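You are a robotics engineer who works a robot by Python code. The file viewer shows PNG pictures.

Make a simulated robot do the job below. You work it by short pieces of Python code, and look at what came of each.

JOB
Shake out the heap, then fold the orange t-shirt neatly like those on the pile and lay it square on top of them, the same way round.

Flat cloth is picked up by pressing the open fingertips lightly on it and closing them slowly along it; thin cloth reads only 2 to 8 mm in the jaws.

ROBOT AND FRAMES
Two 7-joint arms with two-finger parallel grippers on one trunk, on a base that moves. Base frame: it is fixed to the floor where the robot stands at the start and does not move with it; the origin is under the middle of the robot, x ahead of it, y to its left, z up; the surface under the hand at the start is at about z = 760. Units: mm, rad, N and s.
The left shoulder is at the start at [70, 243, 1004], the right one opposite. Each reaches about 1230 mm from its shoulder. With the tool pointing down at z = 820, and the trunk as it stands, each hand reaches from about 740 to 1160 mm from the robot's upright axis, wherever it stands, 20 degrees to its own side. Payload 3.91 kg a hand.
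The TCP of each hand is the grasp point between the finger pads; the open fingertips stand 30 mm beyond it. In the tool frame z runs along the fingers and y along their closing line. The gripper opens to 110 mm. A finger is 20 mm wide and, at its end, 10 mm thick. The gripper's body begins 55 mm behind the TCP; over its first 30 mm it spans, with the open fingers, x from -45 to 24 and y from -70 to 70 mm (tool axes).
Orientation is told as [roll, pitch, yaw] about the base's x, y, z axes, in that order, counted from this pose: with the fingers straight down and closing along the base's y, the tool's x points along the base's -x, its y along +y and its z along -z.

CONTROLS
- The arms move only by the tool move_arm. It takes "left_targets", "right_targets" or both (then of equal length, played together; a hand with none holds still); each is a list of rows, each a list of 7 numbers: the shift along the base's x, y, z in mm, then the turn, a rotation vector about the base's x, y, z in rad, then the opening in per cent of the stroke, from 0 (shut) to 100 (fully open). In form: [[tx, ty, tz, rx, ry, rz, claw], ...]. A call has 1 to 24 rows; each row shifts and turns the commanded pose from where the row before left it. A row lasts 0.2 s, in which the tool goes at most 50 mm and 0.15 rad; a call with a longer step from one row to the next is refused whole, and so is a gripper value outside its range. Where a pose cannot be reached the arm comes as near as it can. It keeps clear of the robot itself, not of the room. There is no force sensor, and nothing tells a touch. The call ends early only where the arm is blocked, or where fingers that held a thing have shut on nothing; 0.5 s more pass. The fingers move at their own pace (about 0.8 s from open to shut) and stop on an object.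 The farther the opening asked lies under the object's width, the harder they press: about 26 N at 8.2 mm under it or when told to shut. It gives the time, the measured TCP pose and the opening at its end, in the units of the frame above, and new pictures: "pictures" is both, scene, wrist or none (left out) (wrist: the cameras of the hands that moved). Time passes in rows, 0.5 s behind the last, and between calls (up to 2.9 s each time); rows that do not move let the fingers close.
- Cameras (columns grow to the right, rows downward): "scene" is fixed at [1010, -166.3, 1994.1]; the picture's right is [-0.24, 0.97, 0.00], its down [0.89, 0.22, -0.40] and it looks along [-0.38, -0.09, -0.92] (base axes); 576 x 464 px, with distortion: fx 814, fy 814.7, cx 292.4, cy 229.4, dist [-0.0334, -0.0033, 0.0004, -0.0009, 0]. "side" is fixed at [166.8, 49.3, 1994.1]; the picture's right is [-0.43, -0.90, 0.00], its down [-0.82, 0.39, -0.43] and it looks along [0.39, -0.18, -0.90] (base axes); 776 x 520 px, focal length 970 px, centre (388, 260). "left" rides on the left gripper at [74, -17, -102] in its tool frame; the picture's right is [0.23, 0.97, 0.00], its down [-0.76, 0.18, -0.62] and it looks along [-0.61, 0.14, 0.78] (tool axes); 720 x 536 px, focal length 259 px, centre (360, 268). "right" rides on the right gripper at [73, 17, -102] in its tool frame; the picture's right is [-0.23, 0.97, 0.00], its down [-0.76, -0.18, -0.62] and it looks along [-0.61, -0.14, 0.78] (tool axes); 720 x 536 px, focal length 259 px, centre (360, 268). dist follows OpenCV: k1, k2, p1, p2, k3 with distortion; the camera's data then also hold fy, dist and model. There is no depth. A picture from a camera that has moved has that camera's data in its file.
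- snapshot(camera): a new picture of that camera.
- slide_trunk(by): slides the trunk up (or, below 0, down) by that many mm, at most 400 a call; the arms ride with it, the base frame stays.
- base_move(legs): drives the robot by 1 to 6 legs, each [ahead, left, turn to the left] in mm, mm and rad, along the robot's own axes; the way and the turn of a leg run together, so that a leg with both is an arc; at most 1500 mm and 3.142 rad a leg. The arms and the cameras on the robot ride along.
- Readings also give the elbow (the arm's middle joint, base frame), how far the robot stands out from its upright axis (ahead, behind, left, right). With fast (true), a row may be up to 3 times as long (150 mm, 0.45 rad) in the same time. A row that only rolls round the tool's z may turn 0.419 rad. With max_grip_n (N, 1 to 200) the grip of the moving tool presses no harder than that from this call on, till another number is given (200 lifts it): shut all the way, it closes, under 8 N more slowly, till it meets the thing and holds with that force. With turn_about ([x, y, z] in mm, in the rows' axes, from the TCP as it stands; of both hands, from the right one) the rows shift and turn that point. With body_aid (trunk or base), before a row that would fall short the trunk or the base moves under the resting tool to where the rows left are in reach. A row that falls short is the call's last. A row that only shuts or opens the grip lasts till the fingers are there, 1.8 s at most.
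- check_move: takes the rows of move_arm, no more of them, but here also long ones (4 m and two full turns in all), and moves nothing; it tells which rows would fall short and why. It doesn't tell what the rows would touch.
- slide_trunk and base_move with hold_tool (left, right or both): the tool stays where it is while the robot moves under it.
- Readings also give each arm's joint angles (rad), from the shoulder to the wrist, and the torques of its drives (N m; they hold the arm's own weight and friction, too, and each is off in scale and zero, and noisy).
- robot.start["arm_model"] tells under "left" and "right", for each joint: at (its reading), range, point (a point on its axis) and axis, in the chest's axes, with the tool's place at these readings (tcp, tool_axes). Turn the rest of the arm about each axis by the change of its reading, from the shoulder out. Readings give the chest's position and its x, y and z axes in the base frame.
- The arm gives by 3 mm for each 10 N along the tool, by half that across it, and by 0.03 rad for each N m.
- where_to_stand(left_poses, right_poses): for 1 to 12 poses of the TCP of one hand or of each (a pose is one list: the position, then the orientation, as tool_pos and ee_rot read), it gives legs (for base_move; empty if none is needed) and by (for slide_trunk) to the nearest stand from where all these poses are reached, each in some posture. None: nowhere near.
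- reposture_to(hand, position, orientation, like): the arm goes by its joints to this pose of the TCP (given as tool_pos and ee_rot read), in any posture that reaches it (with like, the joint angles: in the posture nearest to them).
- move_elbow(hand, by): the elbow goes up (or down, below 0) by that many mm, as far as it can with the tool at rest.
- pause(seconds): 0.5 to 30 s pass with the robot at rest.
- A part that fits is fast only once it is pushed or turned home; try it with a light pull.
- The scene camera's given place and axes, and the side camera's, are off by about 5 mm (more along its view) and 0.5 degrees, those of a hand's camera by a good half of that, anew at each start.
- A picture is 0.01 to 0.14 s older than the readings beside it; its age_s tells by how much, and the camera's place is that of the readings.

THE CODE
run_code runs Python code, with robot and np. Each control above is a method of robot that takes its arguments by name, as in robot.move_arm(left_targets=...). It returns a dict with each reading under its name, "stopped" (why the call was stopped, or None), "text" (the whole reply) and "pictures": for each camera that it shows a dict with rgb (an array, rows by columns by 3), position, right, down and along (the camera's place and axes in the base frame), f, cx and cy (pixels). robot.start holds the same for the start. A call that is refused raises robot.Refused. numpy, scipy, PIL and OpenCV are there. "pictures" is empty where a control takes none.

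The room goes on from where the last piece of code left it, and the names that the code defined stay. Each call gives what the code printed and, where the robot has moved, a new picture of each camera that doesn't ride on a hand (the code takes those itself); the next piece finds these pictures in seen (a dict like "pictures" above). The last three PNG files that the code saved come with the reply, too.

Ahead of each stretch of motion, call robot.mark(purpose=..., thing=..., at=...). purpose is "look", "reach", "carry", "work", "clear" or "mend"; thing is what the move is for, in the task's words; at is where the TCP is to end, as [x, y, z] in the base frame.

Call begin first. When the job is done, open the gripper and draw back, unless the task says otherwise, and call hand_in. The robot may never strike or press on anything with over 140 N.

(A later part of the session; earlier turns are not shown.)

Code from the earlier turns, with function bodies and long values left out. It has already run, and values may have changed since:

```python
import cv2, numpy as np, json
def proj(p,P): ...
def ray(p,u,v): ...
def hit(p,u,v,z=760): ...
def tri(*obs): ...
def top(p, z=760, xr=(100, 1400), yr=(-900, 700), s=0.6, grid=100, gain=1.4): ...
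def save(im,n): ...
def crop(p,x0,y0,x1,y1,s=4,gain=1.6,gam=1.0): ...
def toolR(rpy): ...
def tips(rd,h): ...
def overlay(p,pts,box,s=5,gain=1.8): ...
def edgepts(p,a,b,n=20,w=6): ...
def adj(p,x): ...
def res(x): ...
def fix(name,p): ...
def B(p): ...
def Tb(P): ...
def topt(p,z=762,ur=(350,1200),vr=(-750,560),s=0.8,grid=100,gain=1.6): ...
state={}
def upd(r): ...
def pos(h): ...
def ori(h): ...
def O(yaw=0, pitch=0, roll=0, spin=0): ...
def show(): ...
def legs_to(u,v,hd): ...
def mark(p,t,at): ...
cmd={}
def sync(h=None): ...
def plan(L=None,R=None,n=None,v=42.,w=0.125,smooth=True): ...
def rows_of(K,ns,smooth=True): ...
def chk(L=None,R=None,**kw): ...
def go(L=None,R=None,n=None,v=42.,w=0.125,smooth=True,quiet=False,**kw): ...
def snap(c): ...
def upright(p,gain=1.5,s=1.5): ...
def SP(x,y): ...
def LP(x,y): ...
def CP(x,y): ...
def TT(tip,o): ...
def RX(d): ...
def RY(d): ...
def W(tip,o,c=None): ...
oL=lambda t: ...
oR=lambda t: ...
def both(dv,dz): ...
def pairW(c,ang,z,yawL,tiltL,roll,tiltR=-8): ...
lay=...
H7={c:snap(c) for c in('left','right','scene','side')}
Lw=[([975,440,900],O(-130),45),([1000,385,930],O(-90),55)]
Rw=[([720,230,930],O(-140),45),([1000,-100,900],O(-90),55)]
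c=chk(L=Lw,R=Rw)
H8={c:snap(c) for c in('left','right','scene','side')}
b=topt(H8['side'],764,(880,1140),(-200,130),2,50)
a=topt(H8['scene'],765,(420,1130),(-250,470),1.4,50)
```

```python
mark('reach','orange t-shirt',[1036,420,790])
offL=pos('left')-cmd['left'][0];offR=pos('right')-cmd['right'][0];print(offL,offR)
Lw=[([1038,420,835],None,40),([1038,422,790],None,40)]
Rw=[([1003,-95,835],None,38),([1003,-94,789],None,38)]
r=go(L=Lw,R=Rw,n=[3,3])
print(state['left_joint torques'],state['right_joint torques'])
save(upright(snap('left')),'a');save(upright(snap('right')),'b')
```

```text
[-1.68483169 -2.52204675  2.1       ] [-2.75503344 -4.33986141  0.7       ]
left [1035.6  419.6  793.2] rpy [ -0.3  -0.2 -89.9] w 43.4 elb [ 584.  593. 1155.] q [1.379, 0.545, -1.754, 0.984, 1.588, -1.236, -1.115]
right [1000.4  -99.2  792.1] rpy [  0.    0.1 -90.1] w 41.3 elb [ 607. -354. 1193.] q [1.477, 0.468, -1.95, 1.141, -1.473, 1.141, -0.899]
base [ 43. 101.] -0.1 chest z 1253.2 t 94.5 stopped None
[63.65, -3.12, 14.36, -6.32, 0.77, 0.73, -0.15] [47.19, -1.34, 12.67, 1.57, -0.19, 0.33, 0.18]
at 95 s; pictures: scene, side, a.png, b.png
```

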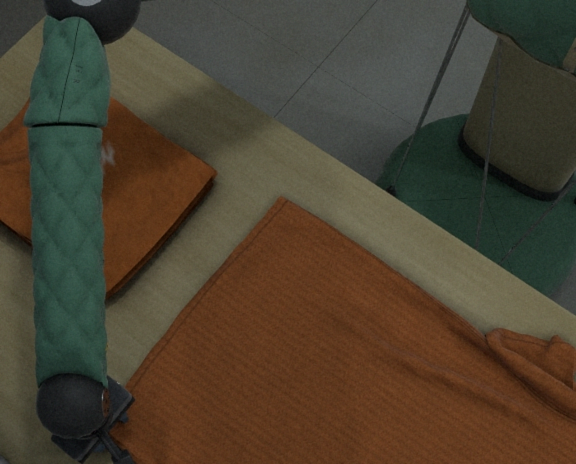

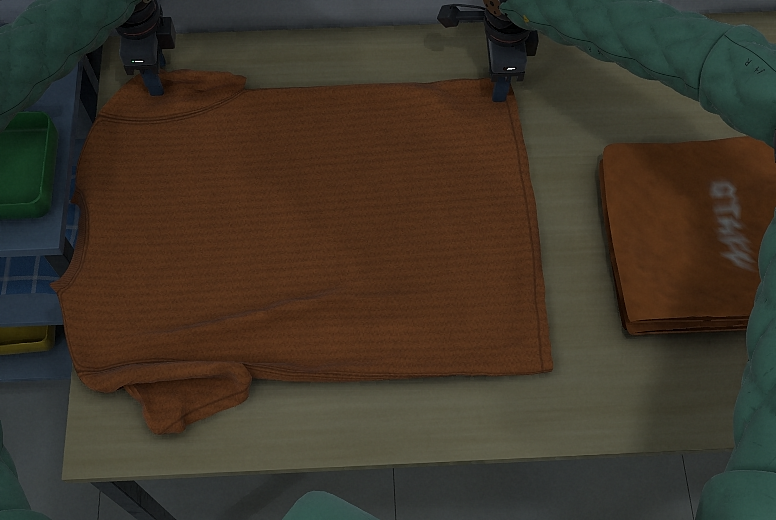

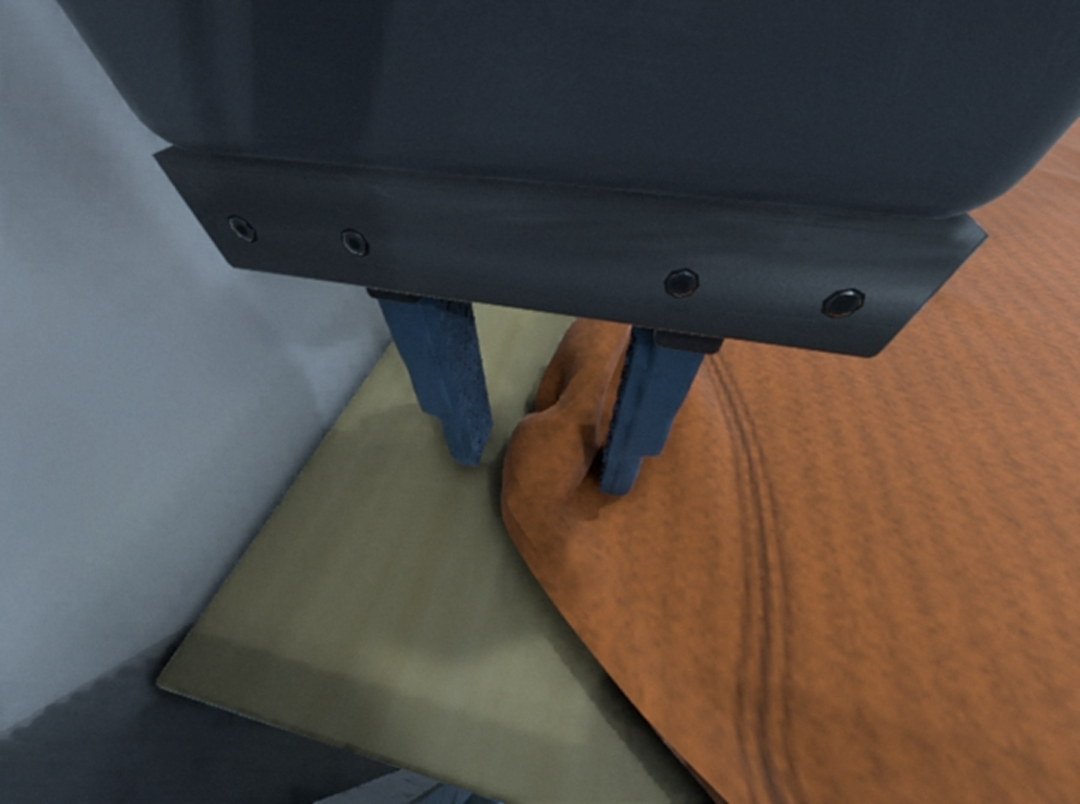

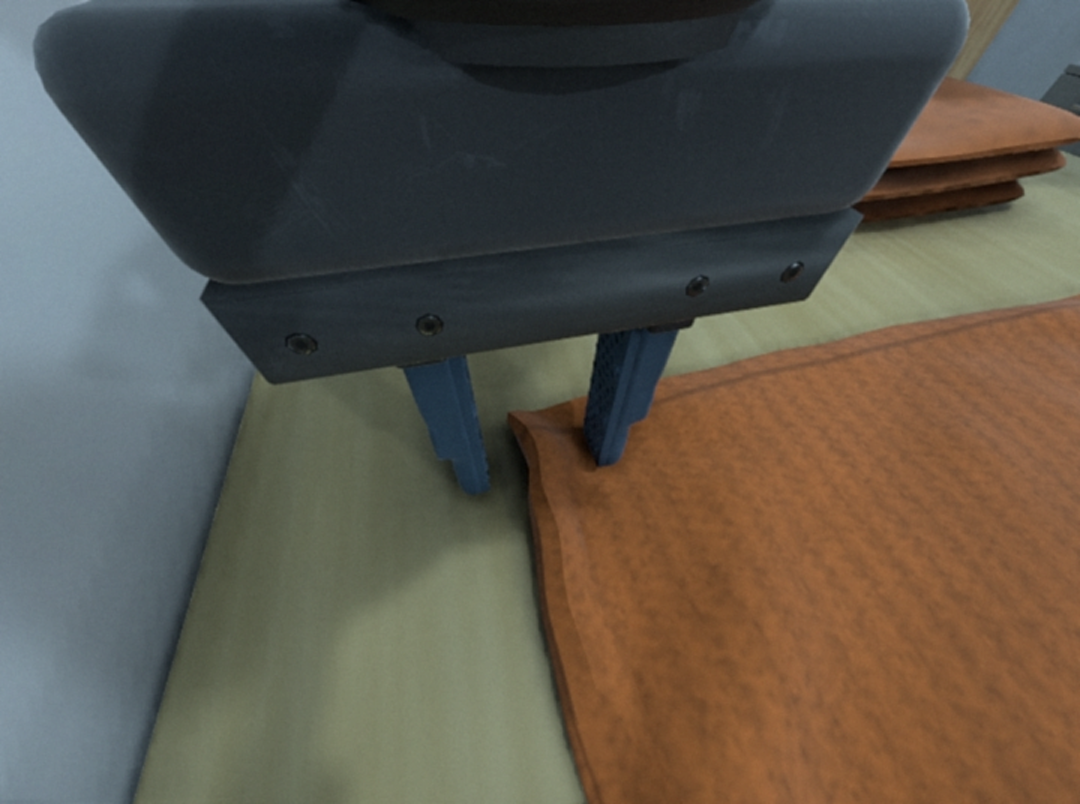

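```python
mark('work','orange t-shirt',[1022,420,792])
r=go(L=[(cmd['left'][0]+[-14,0,0],None,0),(None,None,0)],R=[(cmd['right'][0]+[-14,0,-0.5],None,0),(None,None,0)],n=[5,1],smooth=False)
save(upright(snap('left')),'a');save(upright(snap('right')),'b')
```

```text
left [1022.1  419.9  793.1] rpy [ -0.1  -0.1 -89.9] w 7.7 elb [ 576.  607. 1156.] q [1.379, 0.574, -1.754, 1.044, 1.571, -1.232, -1.082]
right [987.2 -98.1 792.1] rpy [  0.1  -0.1 -90.2] w 2.7 elb [ 603. -363. 1196.] q [1.482, 0.487, -1.958, 1.19, -1.491, 1.136, -0.866]
base [ 43. 101.] -0.1 chest z 1253.0 t 96.1 stopped None
at 96 s; pictures: scene, side, a.png, b.png
```

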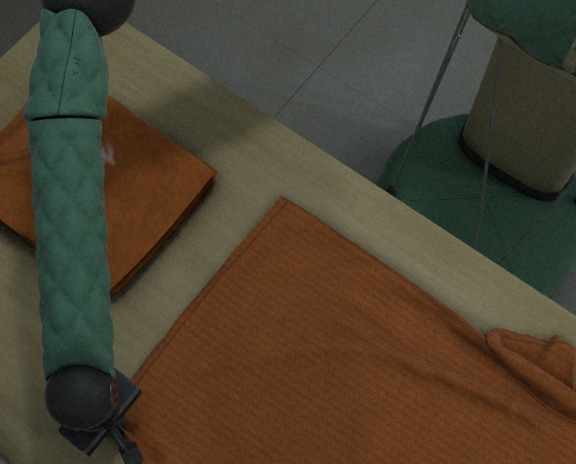

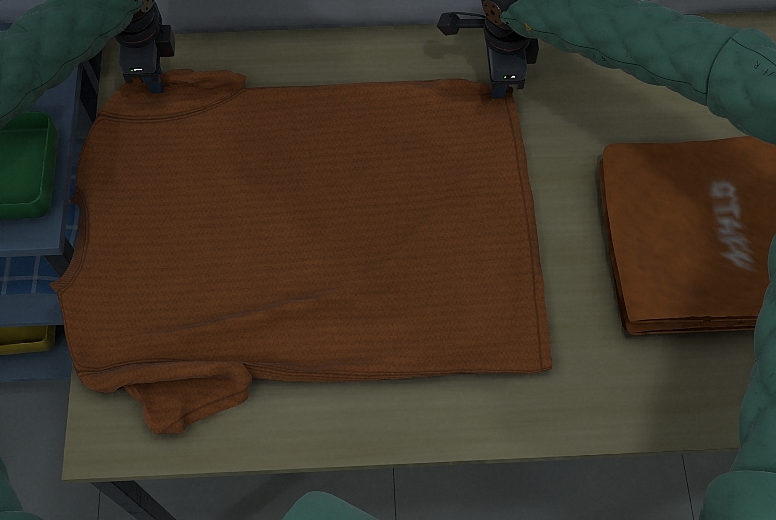

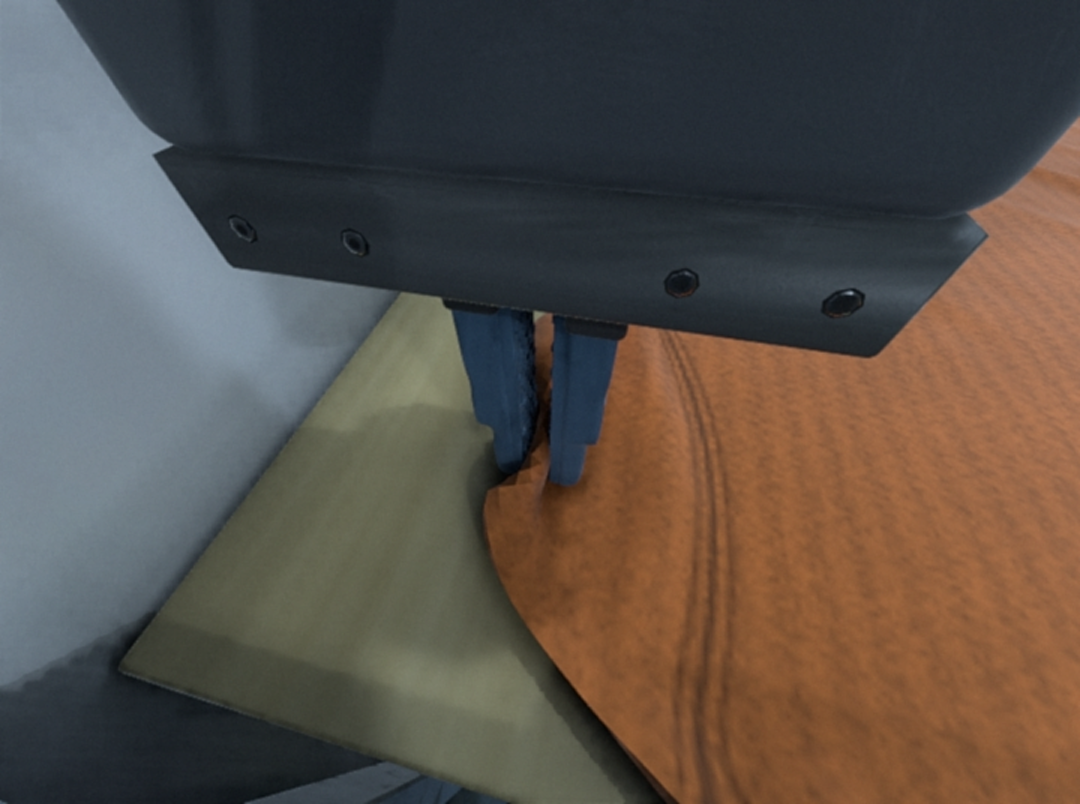

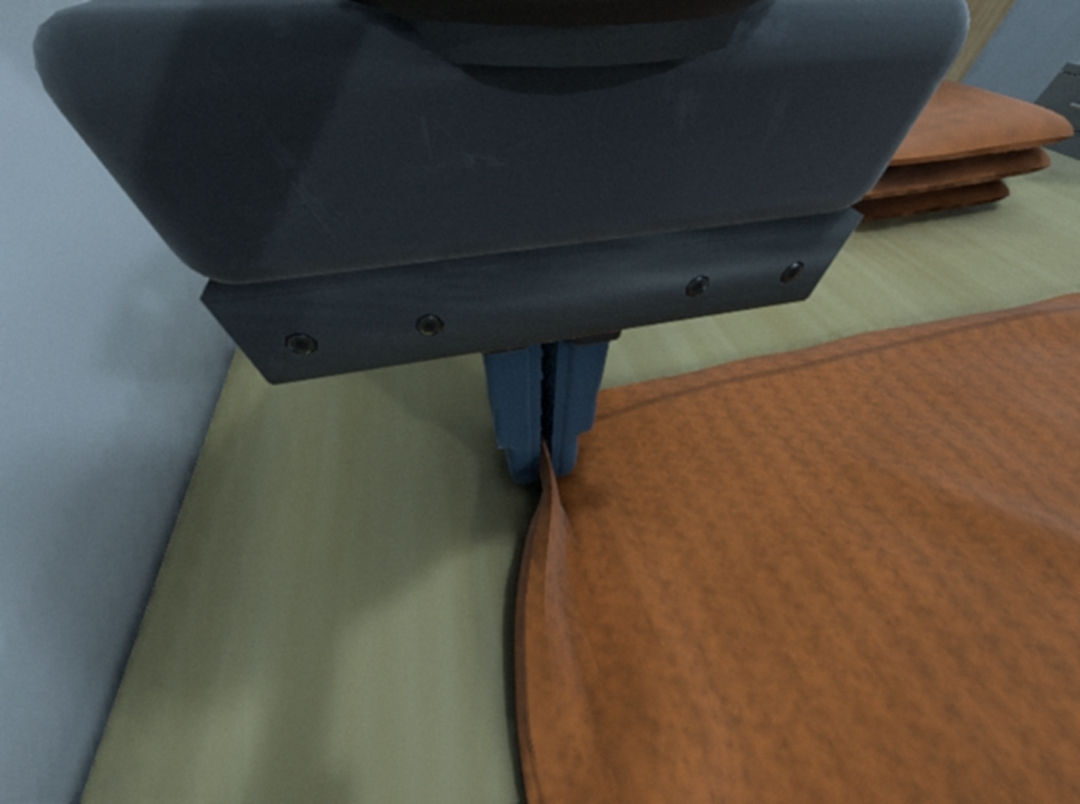

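```python
sync();cmd['left'][0][2]-=1.2;cmd['right'][0][2]-=2.0
def arc(p0,p1,h,o0,tilt,n,rotf=RY):
    out=[];p0=np.array(p0,float);p1=np.array(p1,float)
    for i in range(1,n+1):
        s=i/n;a=np.pi*s
        x=0.5*(1-np.cos(a))*0.6+0.4*s
        p=p0+(p1-p0)*x;p[2]+=h*np.sin(a)
        out.append(W(p,rotf(tilt*x)*o0))
    return out
Lw=arc([1022,420,763],[803,421,786],80,O(-90),28,14)
Rw=arc([987,-98,762],[838,-102,781],58,O(-90),28,14)
c=chk(L=Lw,R=Rw,n=[1]*14)
if 'every row' in c['text']:
    mark('work','orange t-shirt',Lw[-1][0])
    r=go(L=Lw,R=Rw,n=[1]*14,smooth=False)
H9={c:snap(c) for c in('left','right','scene','side')}
save(topt(H9['side'],770,(380,1160),(-300,560),1.2,50),'a');save(upright(H9['left']),'b');save(upright(H9['right']),'c')
```

```text
check 14 [1, 1, 1, 1, 1, 1, 1, 1, 1, 1, 1, 1, 1, 1] every row is in reach
left [787.7 420.8 812.3] rpy [ 28.1   0.1 -90.2] w 4.8 elb [ 412.  790. 1181.] q [1.363, 1.03, -1.854, 1.963, 0.768, -0.974, -0.325]
right [ 823.2 -102.   806.8] rpy [ 27.8  -0.1 -89.9] w 2.7 elb [ 525. -491. 1225.] q [1.543, 0.764, -2.08, 1.885, -2.339, 0.955, -0.091]
base [ 43. 101.] -0.1 chest z 1253.5 t 99.3 stopped None
at 99 s; pictures: scene, side, a.png, b.png, c.png
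```

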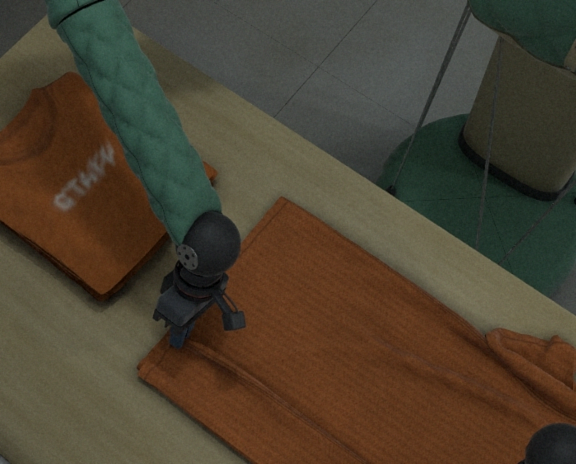

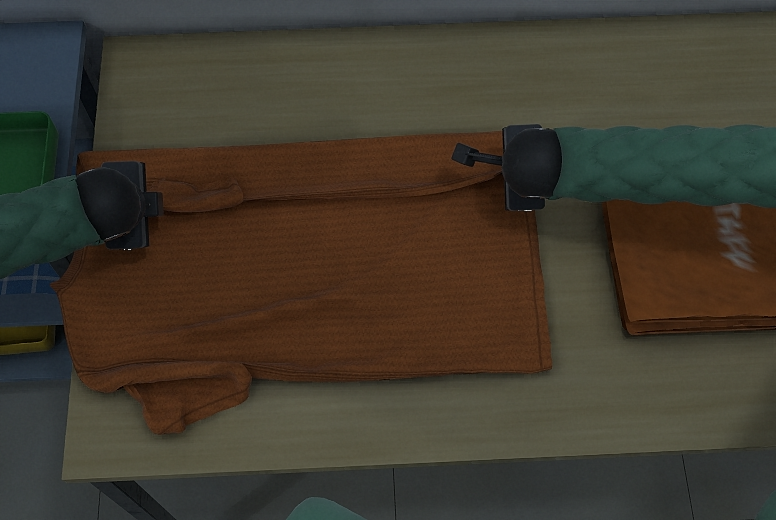

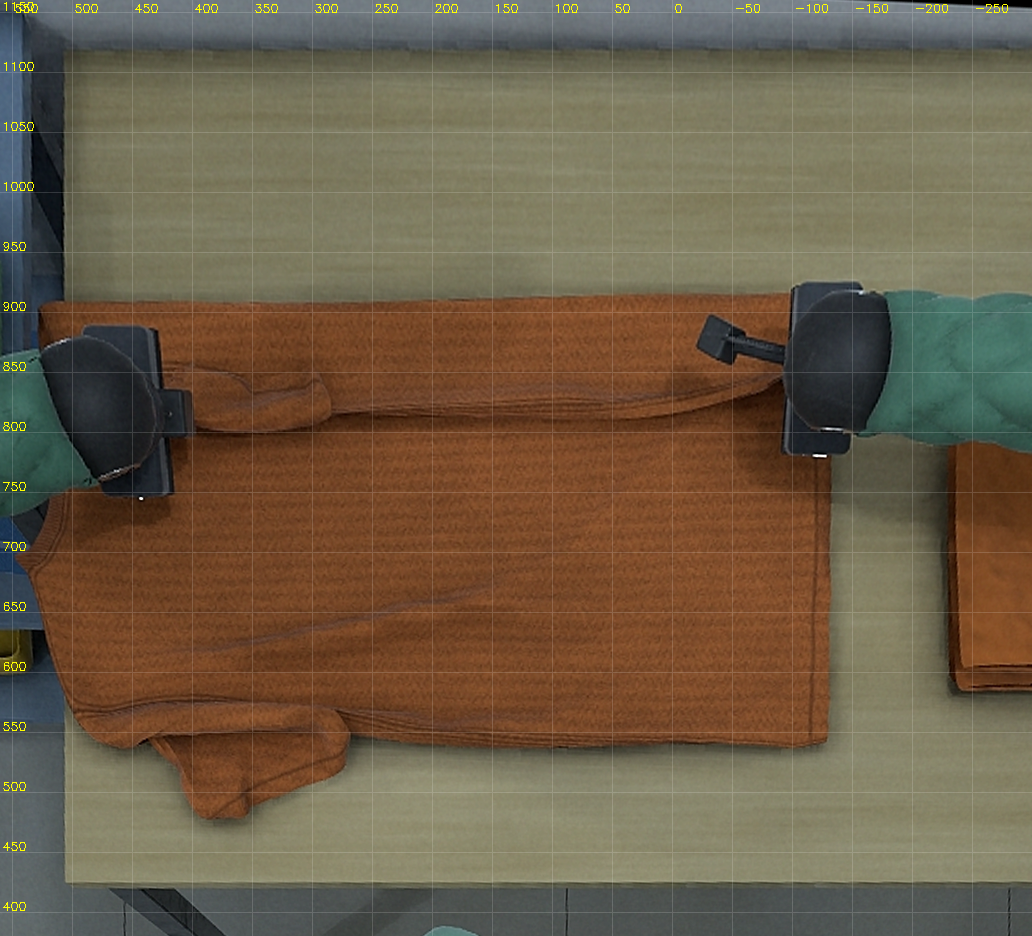

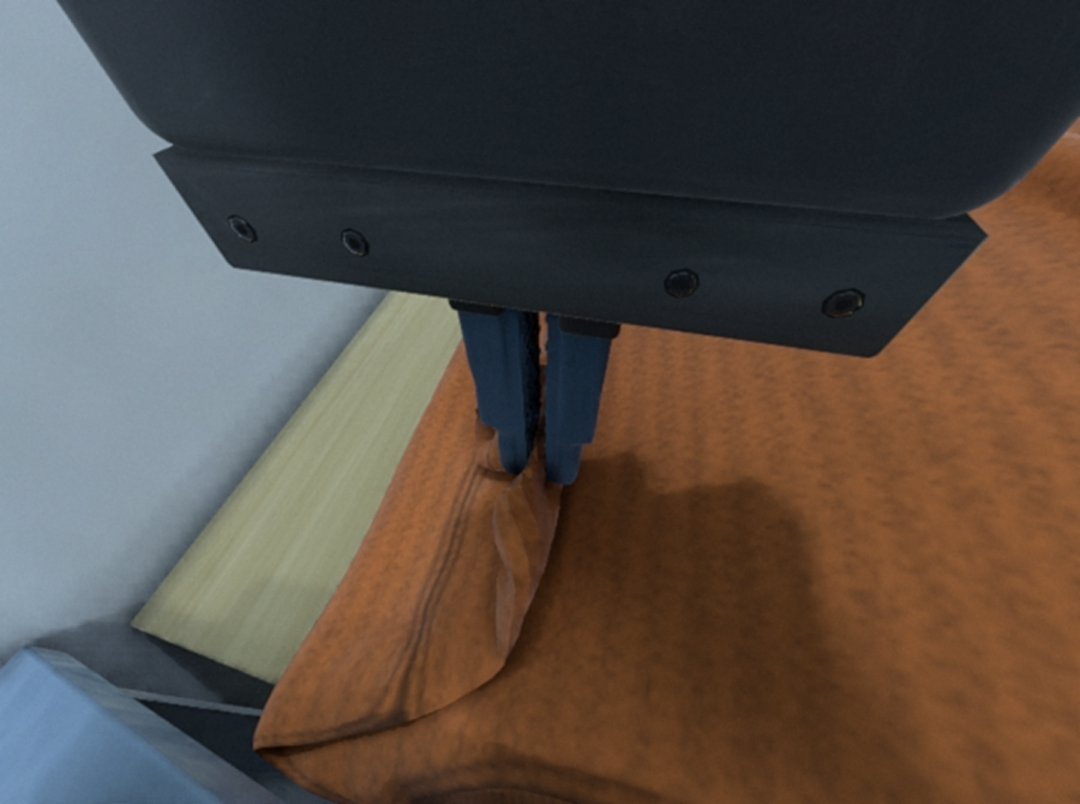

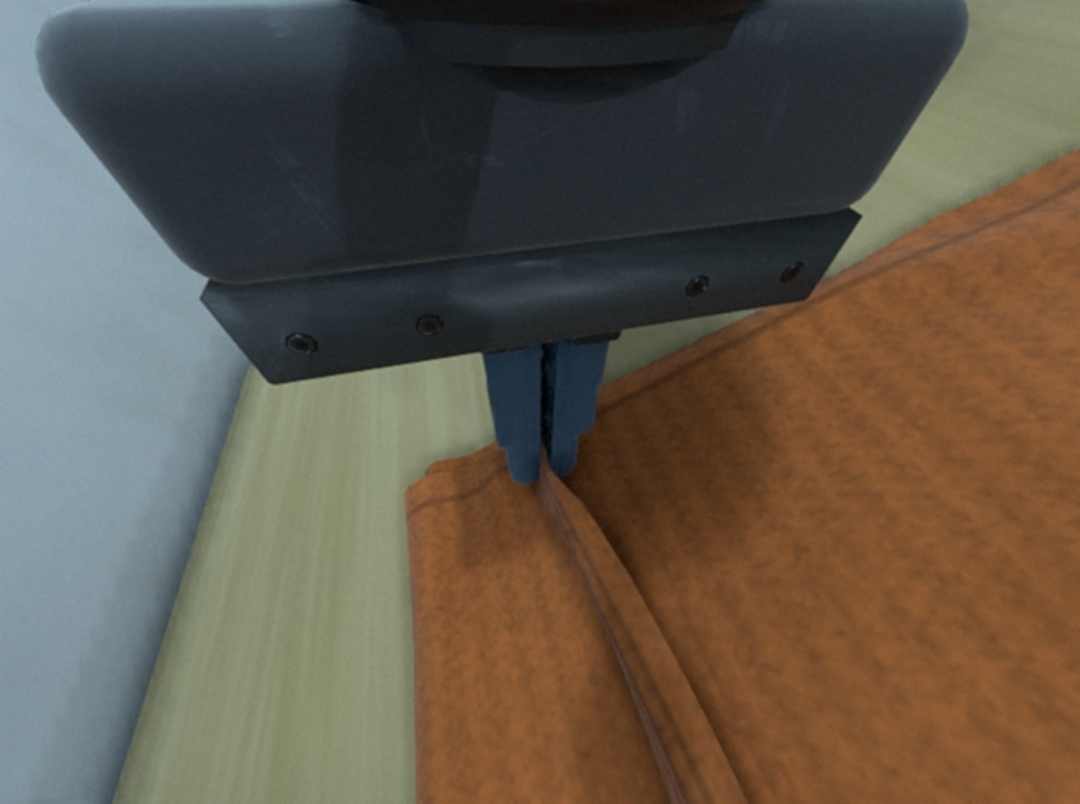

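```python
l=cmd['left'][0].copy();q=cmd['right'][0].copy()
mark('work','orange t-shirt',q+[-14,0,-2])
r=go(L=[(l+[-4,0,0],None,0),(l+[-6,0,0],None,24),(l+[-22,0,25],None,28)],R=[(q+[-14,0,-2],None,0),(q+[-16,0,-1],None,24),(q+[-35,0,22],None,28)],n=[2,2,2],smooth=False,quiet=True)
mark('reach','orange t-shirt',[560,-100,880])
Lw=[([750,440,890],RY(14)*O(-90),40),([720,440,925],O(-90),40)]
Rw=[([700,-102,880],RY(14)*O(-90),38),([548,-100,880],O(-90),38)]
r=go(L=Lw,R=Rw)
H10={c:snap(c) for c in('left','right','scene','side')}
save(topt(H10['side'],770,(380,1160),(-300,560),1.2,50),'a');save(upright(H10['left']),'b');save(upright(H10['right']),'c')
```

```text
left [719.3 439.5 925.1] rpy [  0.2   0.1 -90.2] w 43.6 elb [ 394.  807. 1244.] q [1.574, 1.091, -1.84, 2.016, 1.443, -1.325, -0.632]
right [ 547.5 -101.1  878.7] rpy [  0.1   0.  -89.7] w 41.7 elb [ 461. -555. 1270.] q [1.676, 0.93, -2.142, 2.365, -1.899, 1.189, -0.093]
base [ 43. 101.] -0.1 chest z 1252.5 t 103.9 stopped None
at 104 s; pictures: scene, side, a.png, b.png, c.png
```

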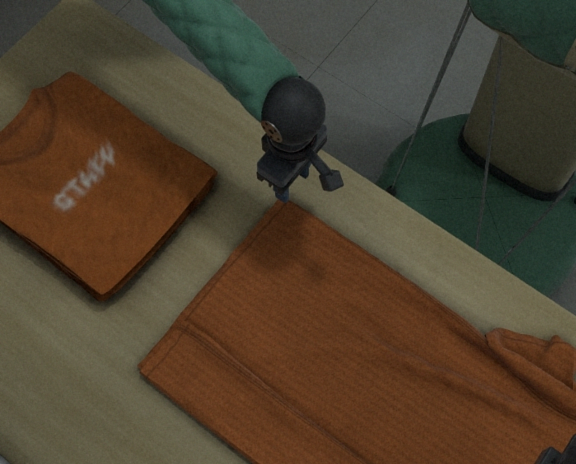

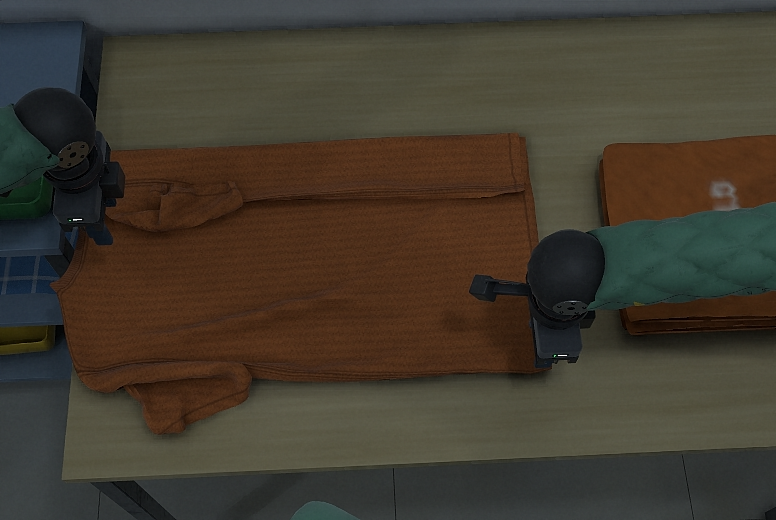

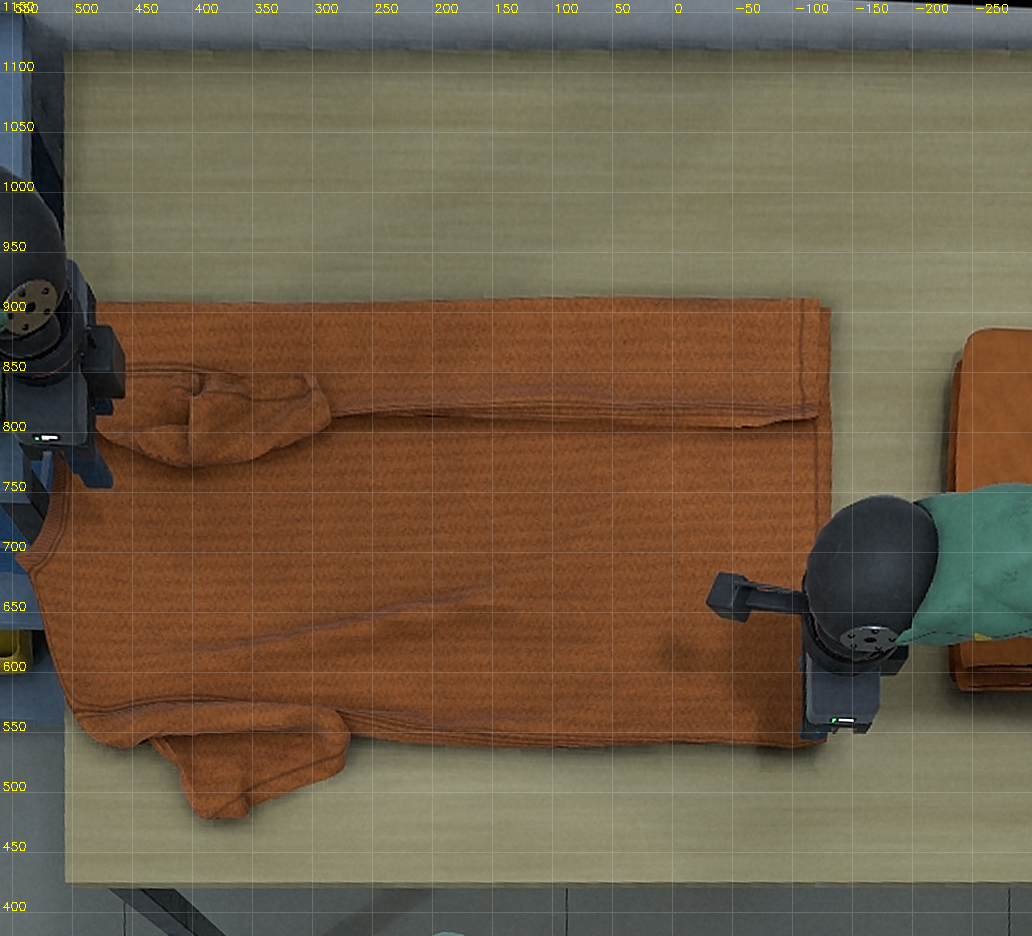

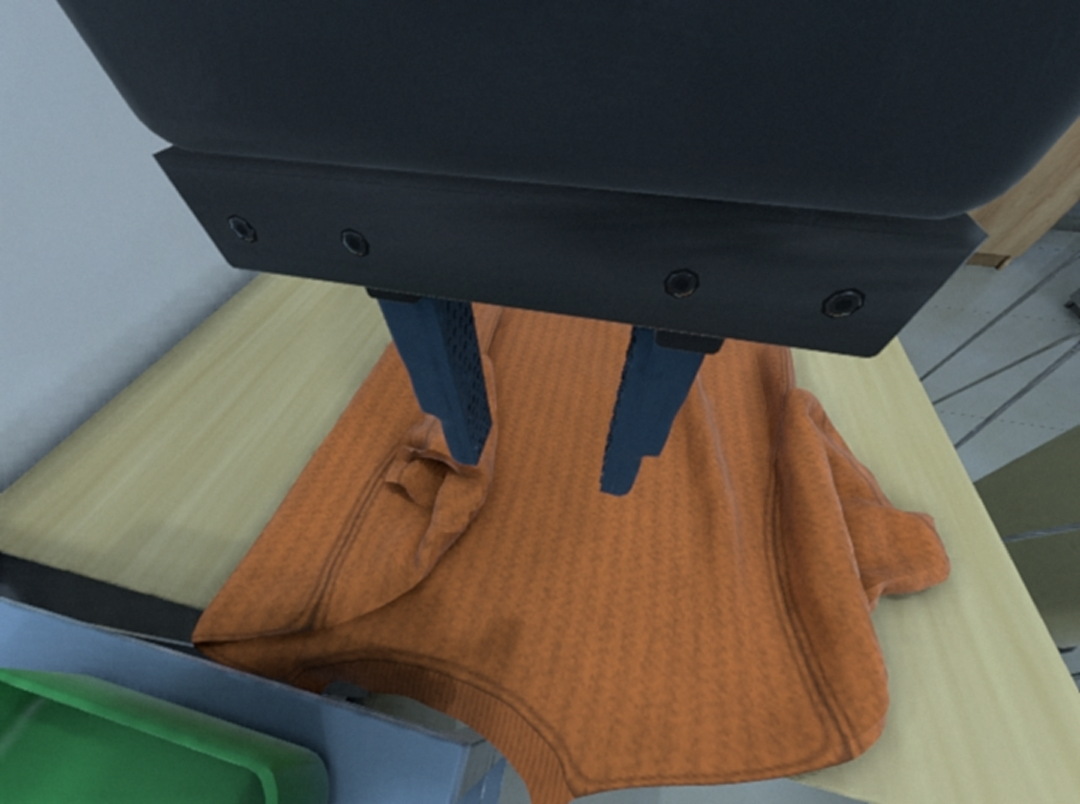

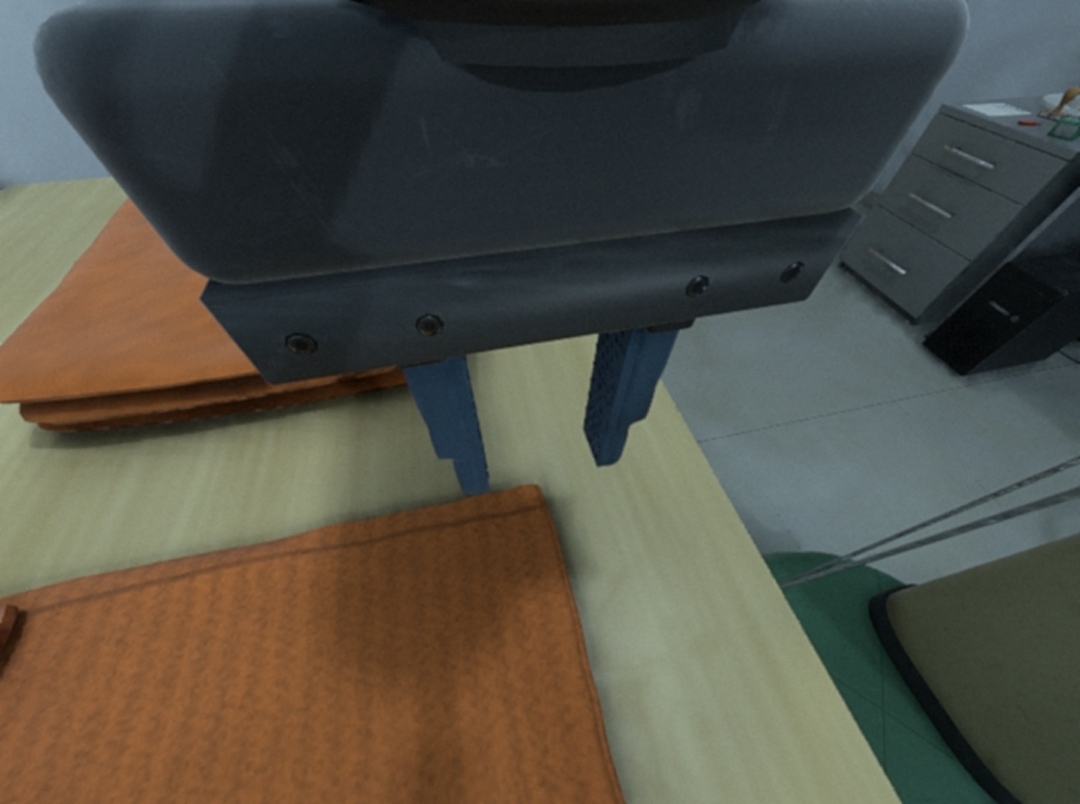

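```python
save(crop(H10['side'],95,160,265,250,7,3.0),'a');save(crop(H10['left'],370,130,530,310,6,2.0)[::-1,::-1].copy(),'b')
a=crop(H10['side'],65,345,265,445,6,3.0);b=topt(H10['left'],775,(450,630),(250,550),4,50);save(np.vstack([a,b]),'c')
```

```text
at 104 s; pictures: a.png, b.png, c.png
```

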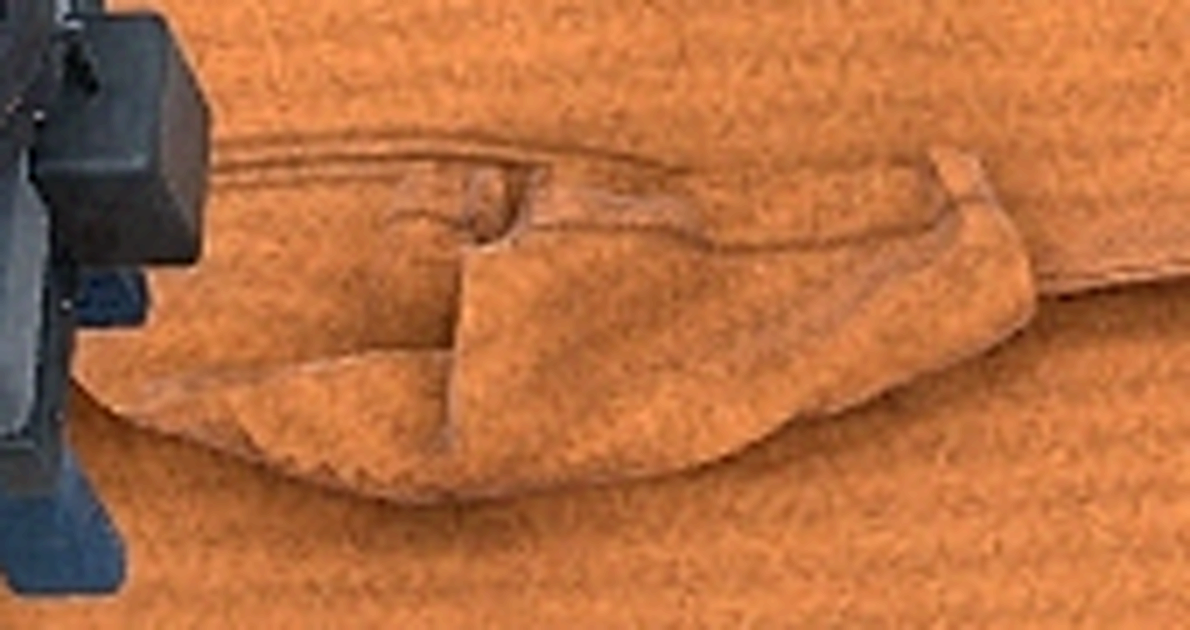

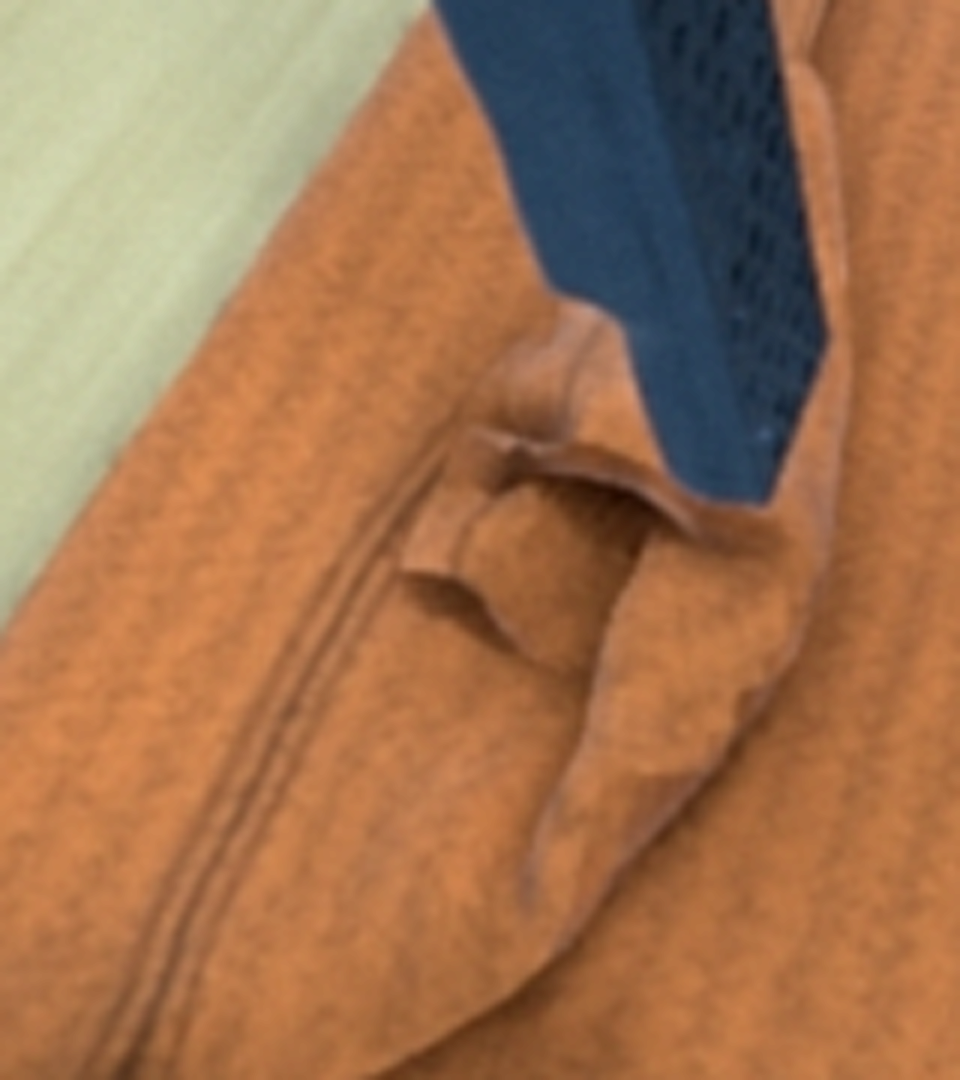

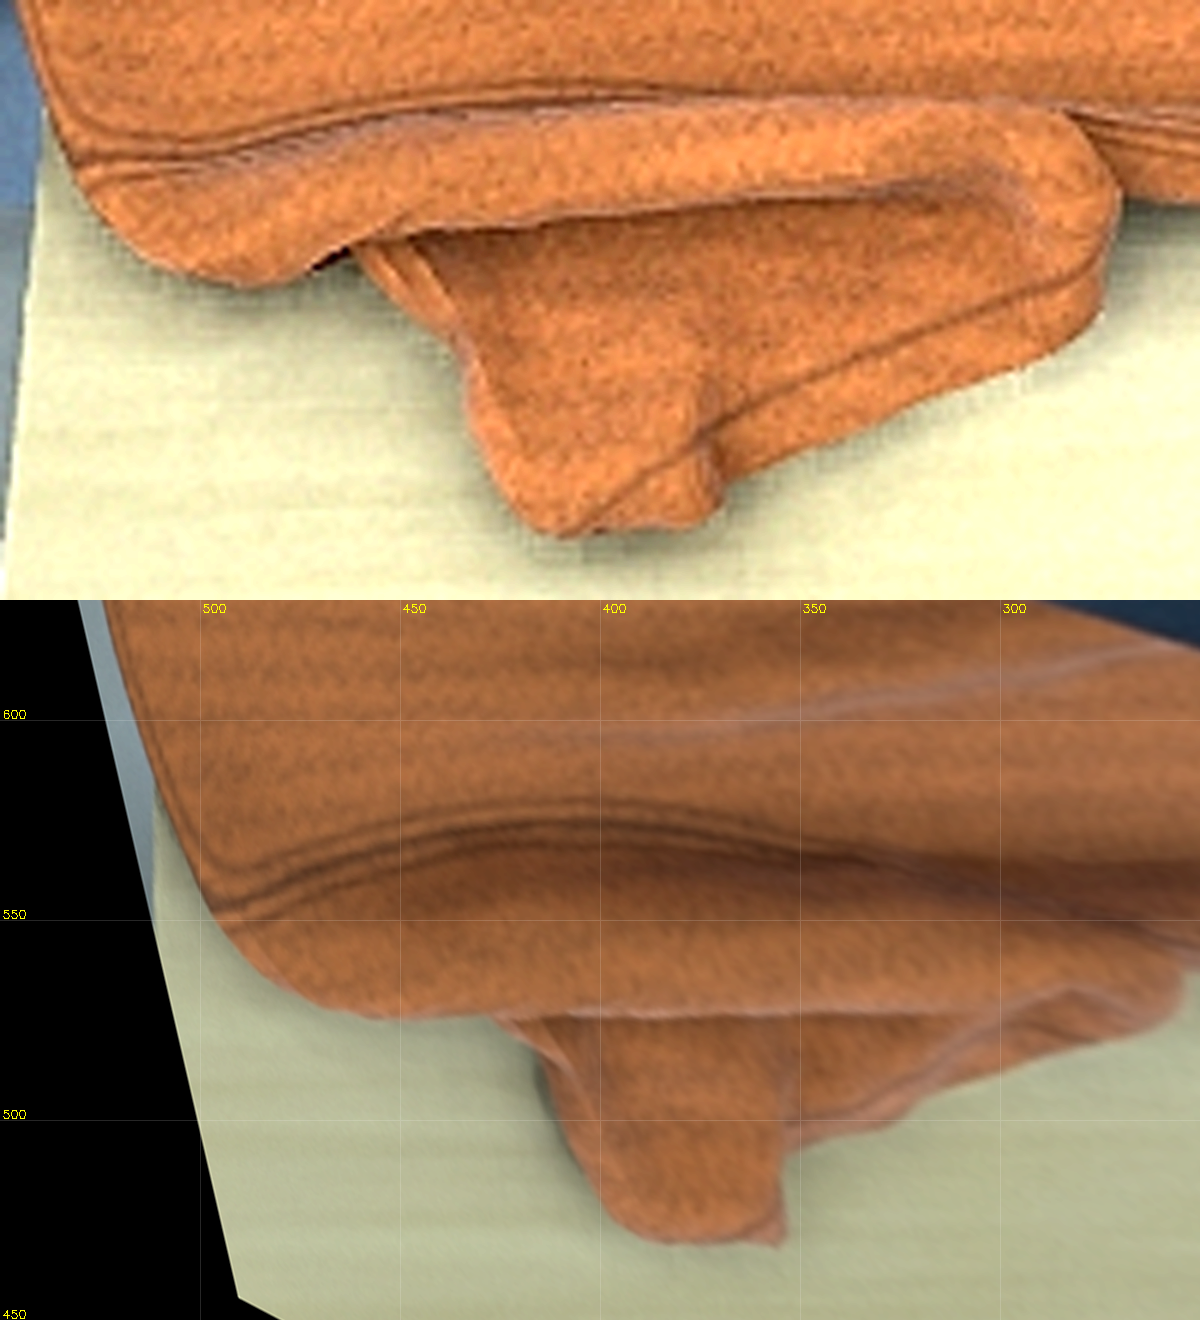

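```python
def LP(x,y): return (H10['left'],530-x/6-.5,310-y/6-.5)
def SP(x,y): return (H10['side'],95+x/7-.5,160+y/7-.5)
for n,o in {'ridge cuff end':(LP(480,435),SP(530,170)),'ridge stitch':(LP(515,450),SP(505,240)),'ridge mid':(LP(600,465),SP(463,280)),'corner':(LP(403,570),SP(405,178)),'lowfold':(LP(645,535),SP(450,350))}.items():
    Xc,e=tri(*o);print(n,Tb(Xc).round(),np.round(e,1))
def Pt(p,u,v,z): return (p,*proj(p,B([u,v,z])))
for n,a,b in[('near cuff tip',(469,356),(65+715/6,345+515/6)),('near cuff corner',(469,385),(65+565/6,345+538/6))]:
    Xc,e=tri(Pt(H10['left'],*a,775),(H10['side'],*b));print(n,Tb(Xc).round(),np.round(e,1))
save(crop(H10['scene'],470,310,576,430,8,2.6),'a')
```

```text
ridge cuff end [837. 386. 782.] [2.7 2.7]
ridge stitch [824. 390. 785.] [1.1 1.1]
ridge mid [805. 395. 797.] [1.5 1.5]
corner [840. 413. 777.] [2. 2.]
lowfold [797. 400. 784.] [1. 1.]
near cuff tip [475. 355. 779.] [4.1 4.1]
near cuff corner [473. 385. 778.] [1.9 1.9]
at 104 s; pictures: a.png
```

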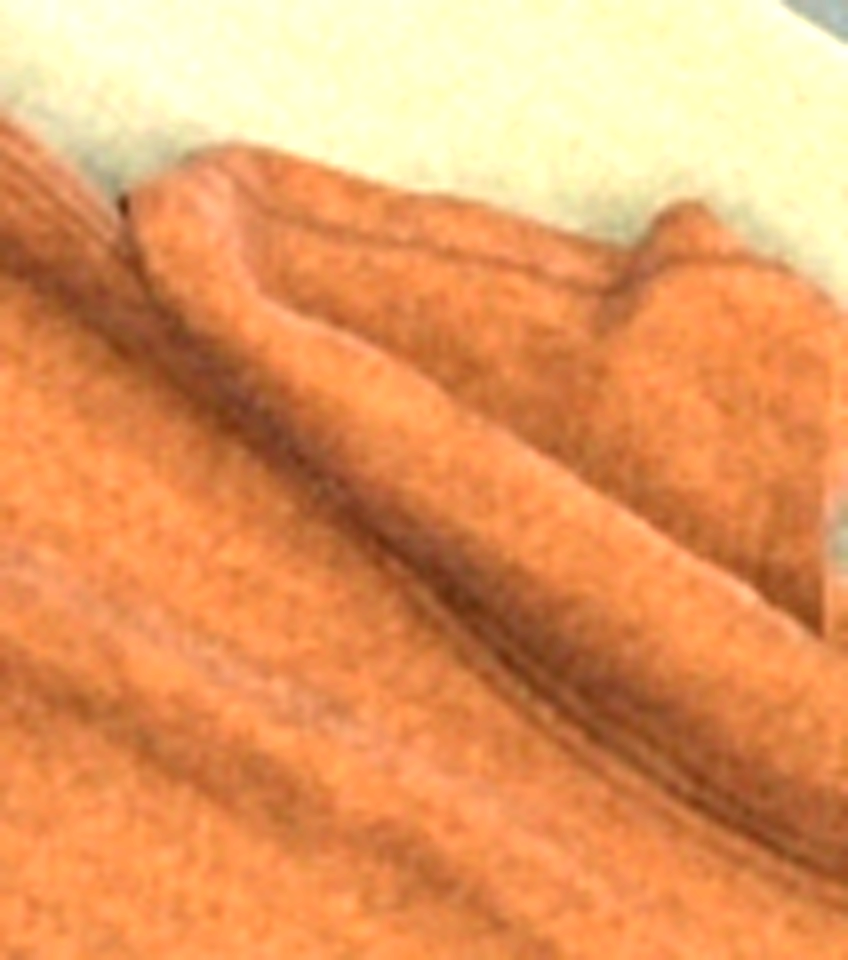

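```python
og=RY(-22)*O(-180)
Lw=[W([815,405,850],RY(-16)*O(-155),34),W([830,390,805],og,33),W([824,390,776],og,33)]
c=chk(L=Lw)
if 'every row' in c['text']:
    mark('reach','sleeve of the orange t-shirt',Lw[-1][0])
    r=go(L=Lw,n=[9,4,2])
    save(upright(snap('left')),'a')
```

```text
check 15 [10, 4, 1] every row is in reach
left [834.3 388.7 804.2] rpy [ 1.0e-01 -2.2e+01  1.8e+02] w 34.6 elb [ 531.  678. 1173.] q [1.401, 0.731, -1.819, 1.449, 1.738, -1.482, -2.45]
right [ 547.6 -101.8  878.6] rpy [  0.1   0.  -89.7] w 41.7 elb [ 461. -556. 1270.] q [1.676, 0.93, -2.142, 2.368, -1.901, 1.189, -0.089]
base [ 43. 101.] -0.1 chest z 1253.0 t 107.9 stopped None
at 108 s; pictures: scene, side, a.png
```

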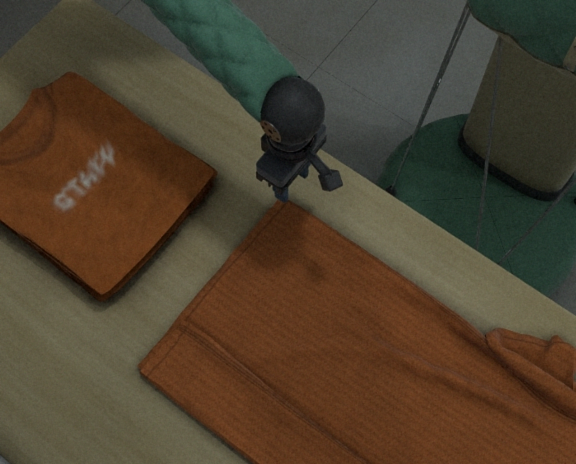

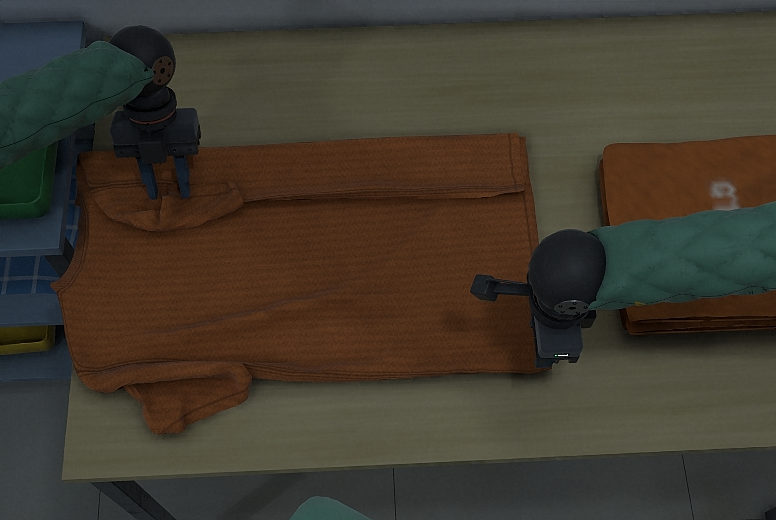

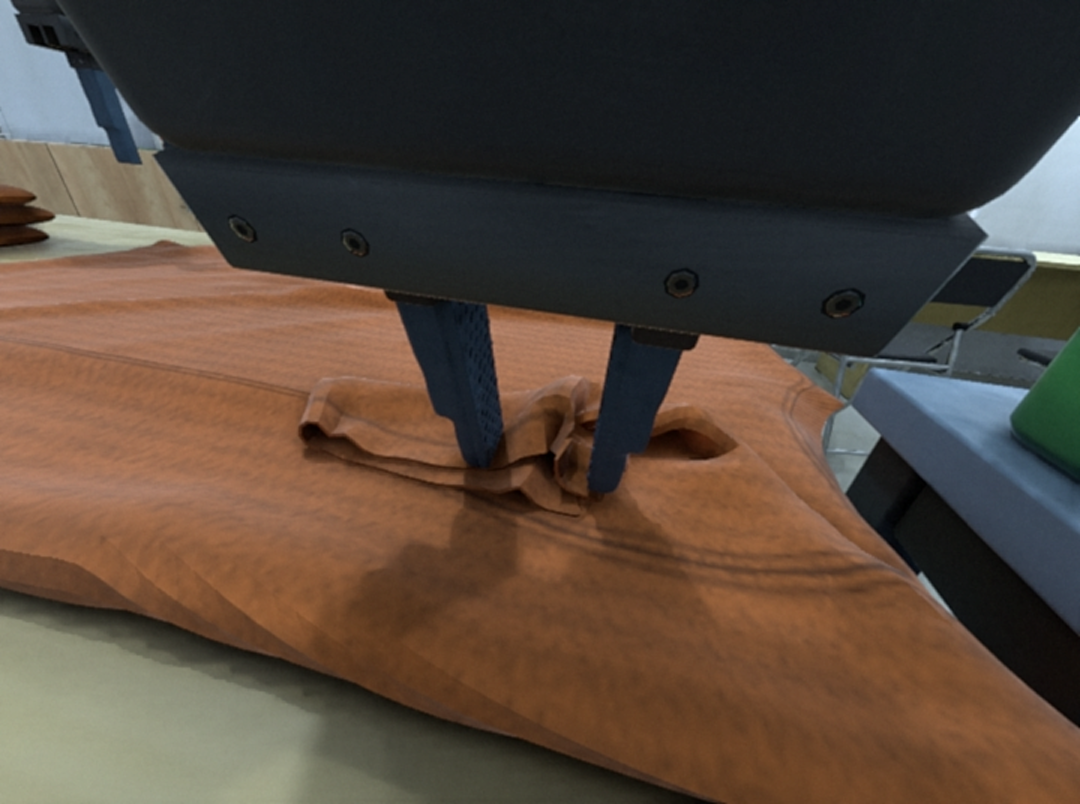

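```python
mark('work','sleeve of the orange t-shirt',[700,398,810])
r=go(L=[(cmd['left'][0]+[0,5,-2],None,0),(None,None,0)],n=[3,1],smooth=False)
if state['left_width']>1.2:
    p0=np.array([824,395,774.]);p1=np.array([718,397,784.]);Lw=[]
    for i in range(1,12):
        s=i/11;x=0.3*(1-np.cos(np.pi*s))+0.4*s;p=p0+(p1-p0)*x;p[2]+=42*np.sin(np.pi*s)
        Lw.append(W(p,RY(-22+62*s)*O(-180)))
    r=go(L=Lw,n=[1]*11,smooth=False)
H11={c:snap(c) for c in('left','side')}
save(topt(H11['side'],770,(420,960),(150,560),2,50),'a');save(upright(H11['left']),'b')
```

```text
left [834.7 393.4 802.3] rpy [ 1.00e-01 -2.22e+01  1.80e+02] w 4.4 elb [ 530.  679. 1172.] q [1.398, 0.733, -1.815, 1.442, 1.738, -1.485, -2.461]
right [ 547.5 -101.8  878.7] rpy [  0.1   0.  -89.7] w 41.7 elb [ 461. -556. 1270.] q [1.676, 0.93, -2.142, 2.368, -1.901, 1.189, -0.089]
base [ 43. 101.] -0.1 chest z 1253.1 t 109.2 stopped None
left [697.4 396.2 807.2] rpy [  0.   39.9 180. ] w 4.4 elb [ 370.  810. 1156.] q [1.244, 1.101, -1.864, 2.183, 0.318, -1.049, -1.599]
right [ 547.5 -101.   878.9] rpy [  0.1   0.  -89.7] w 41.7 elb [ 461. -555. 1270.] q [1.674, 0.929, -2.143, 2.361, -1.901, 1.187, -0.093]
base [ 43. 101.] -0.1 chest z 1253.9 t 112.0 stopped None
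at 112 s; pictures: scene, side, a.png, b.png
```

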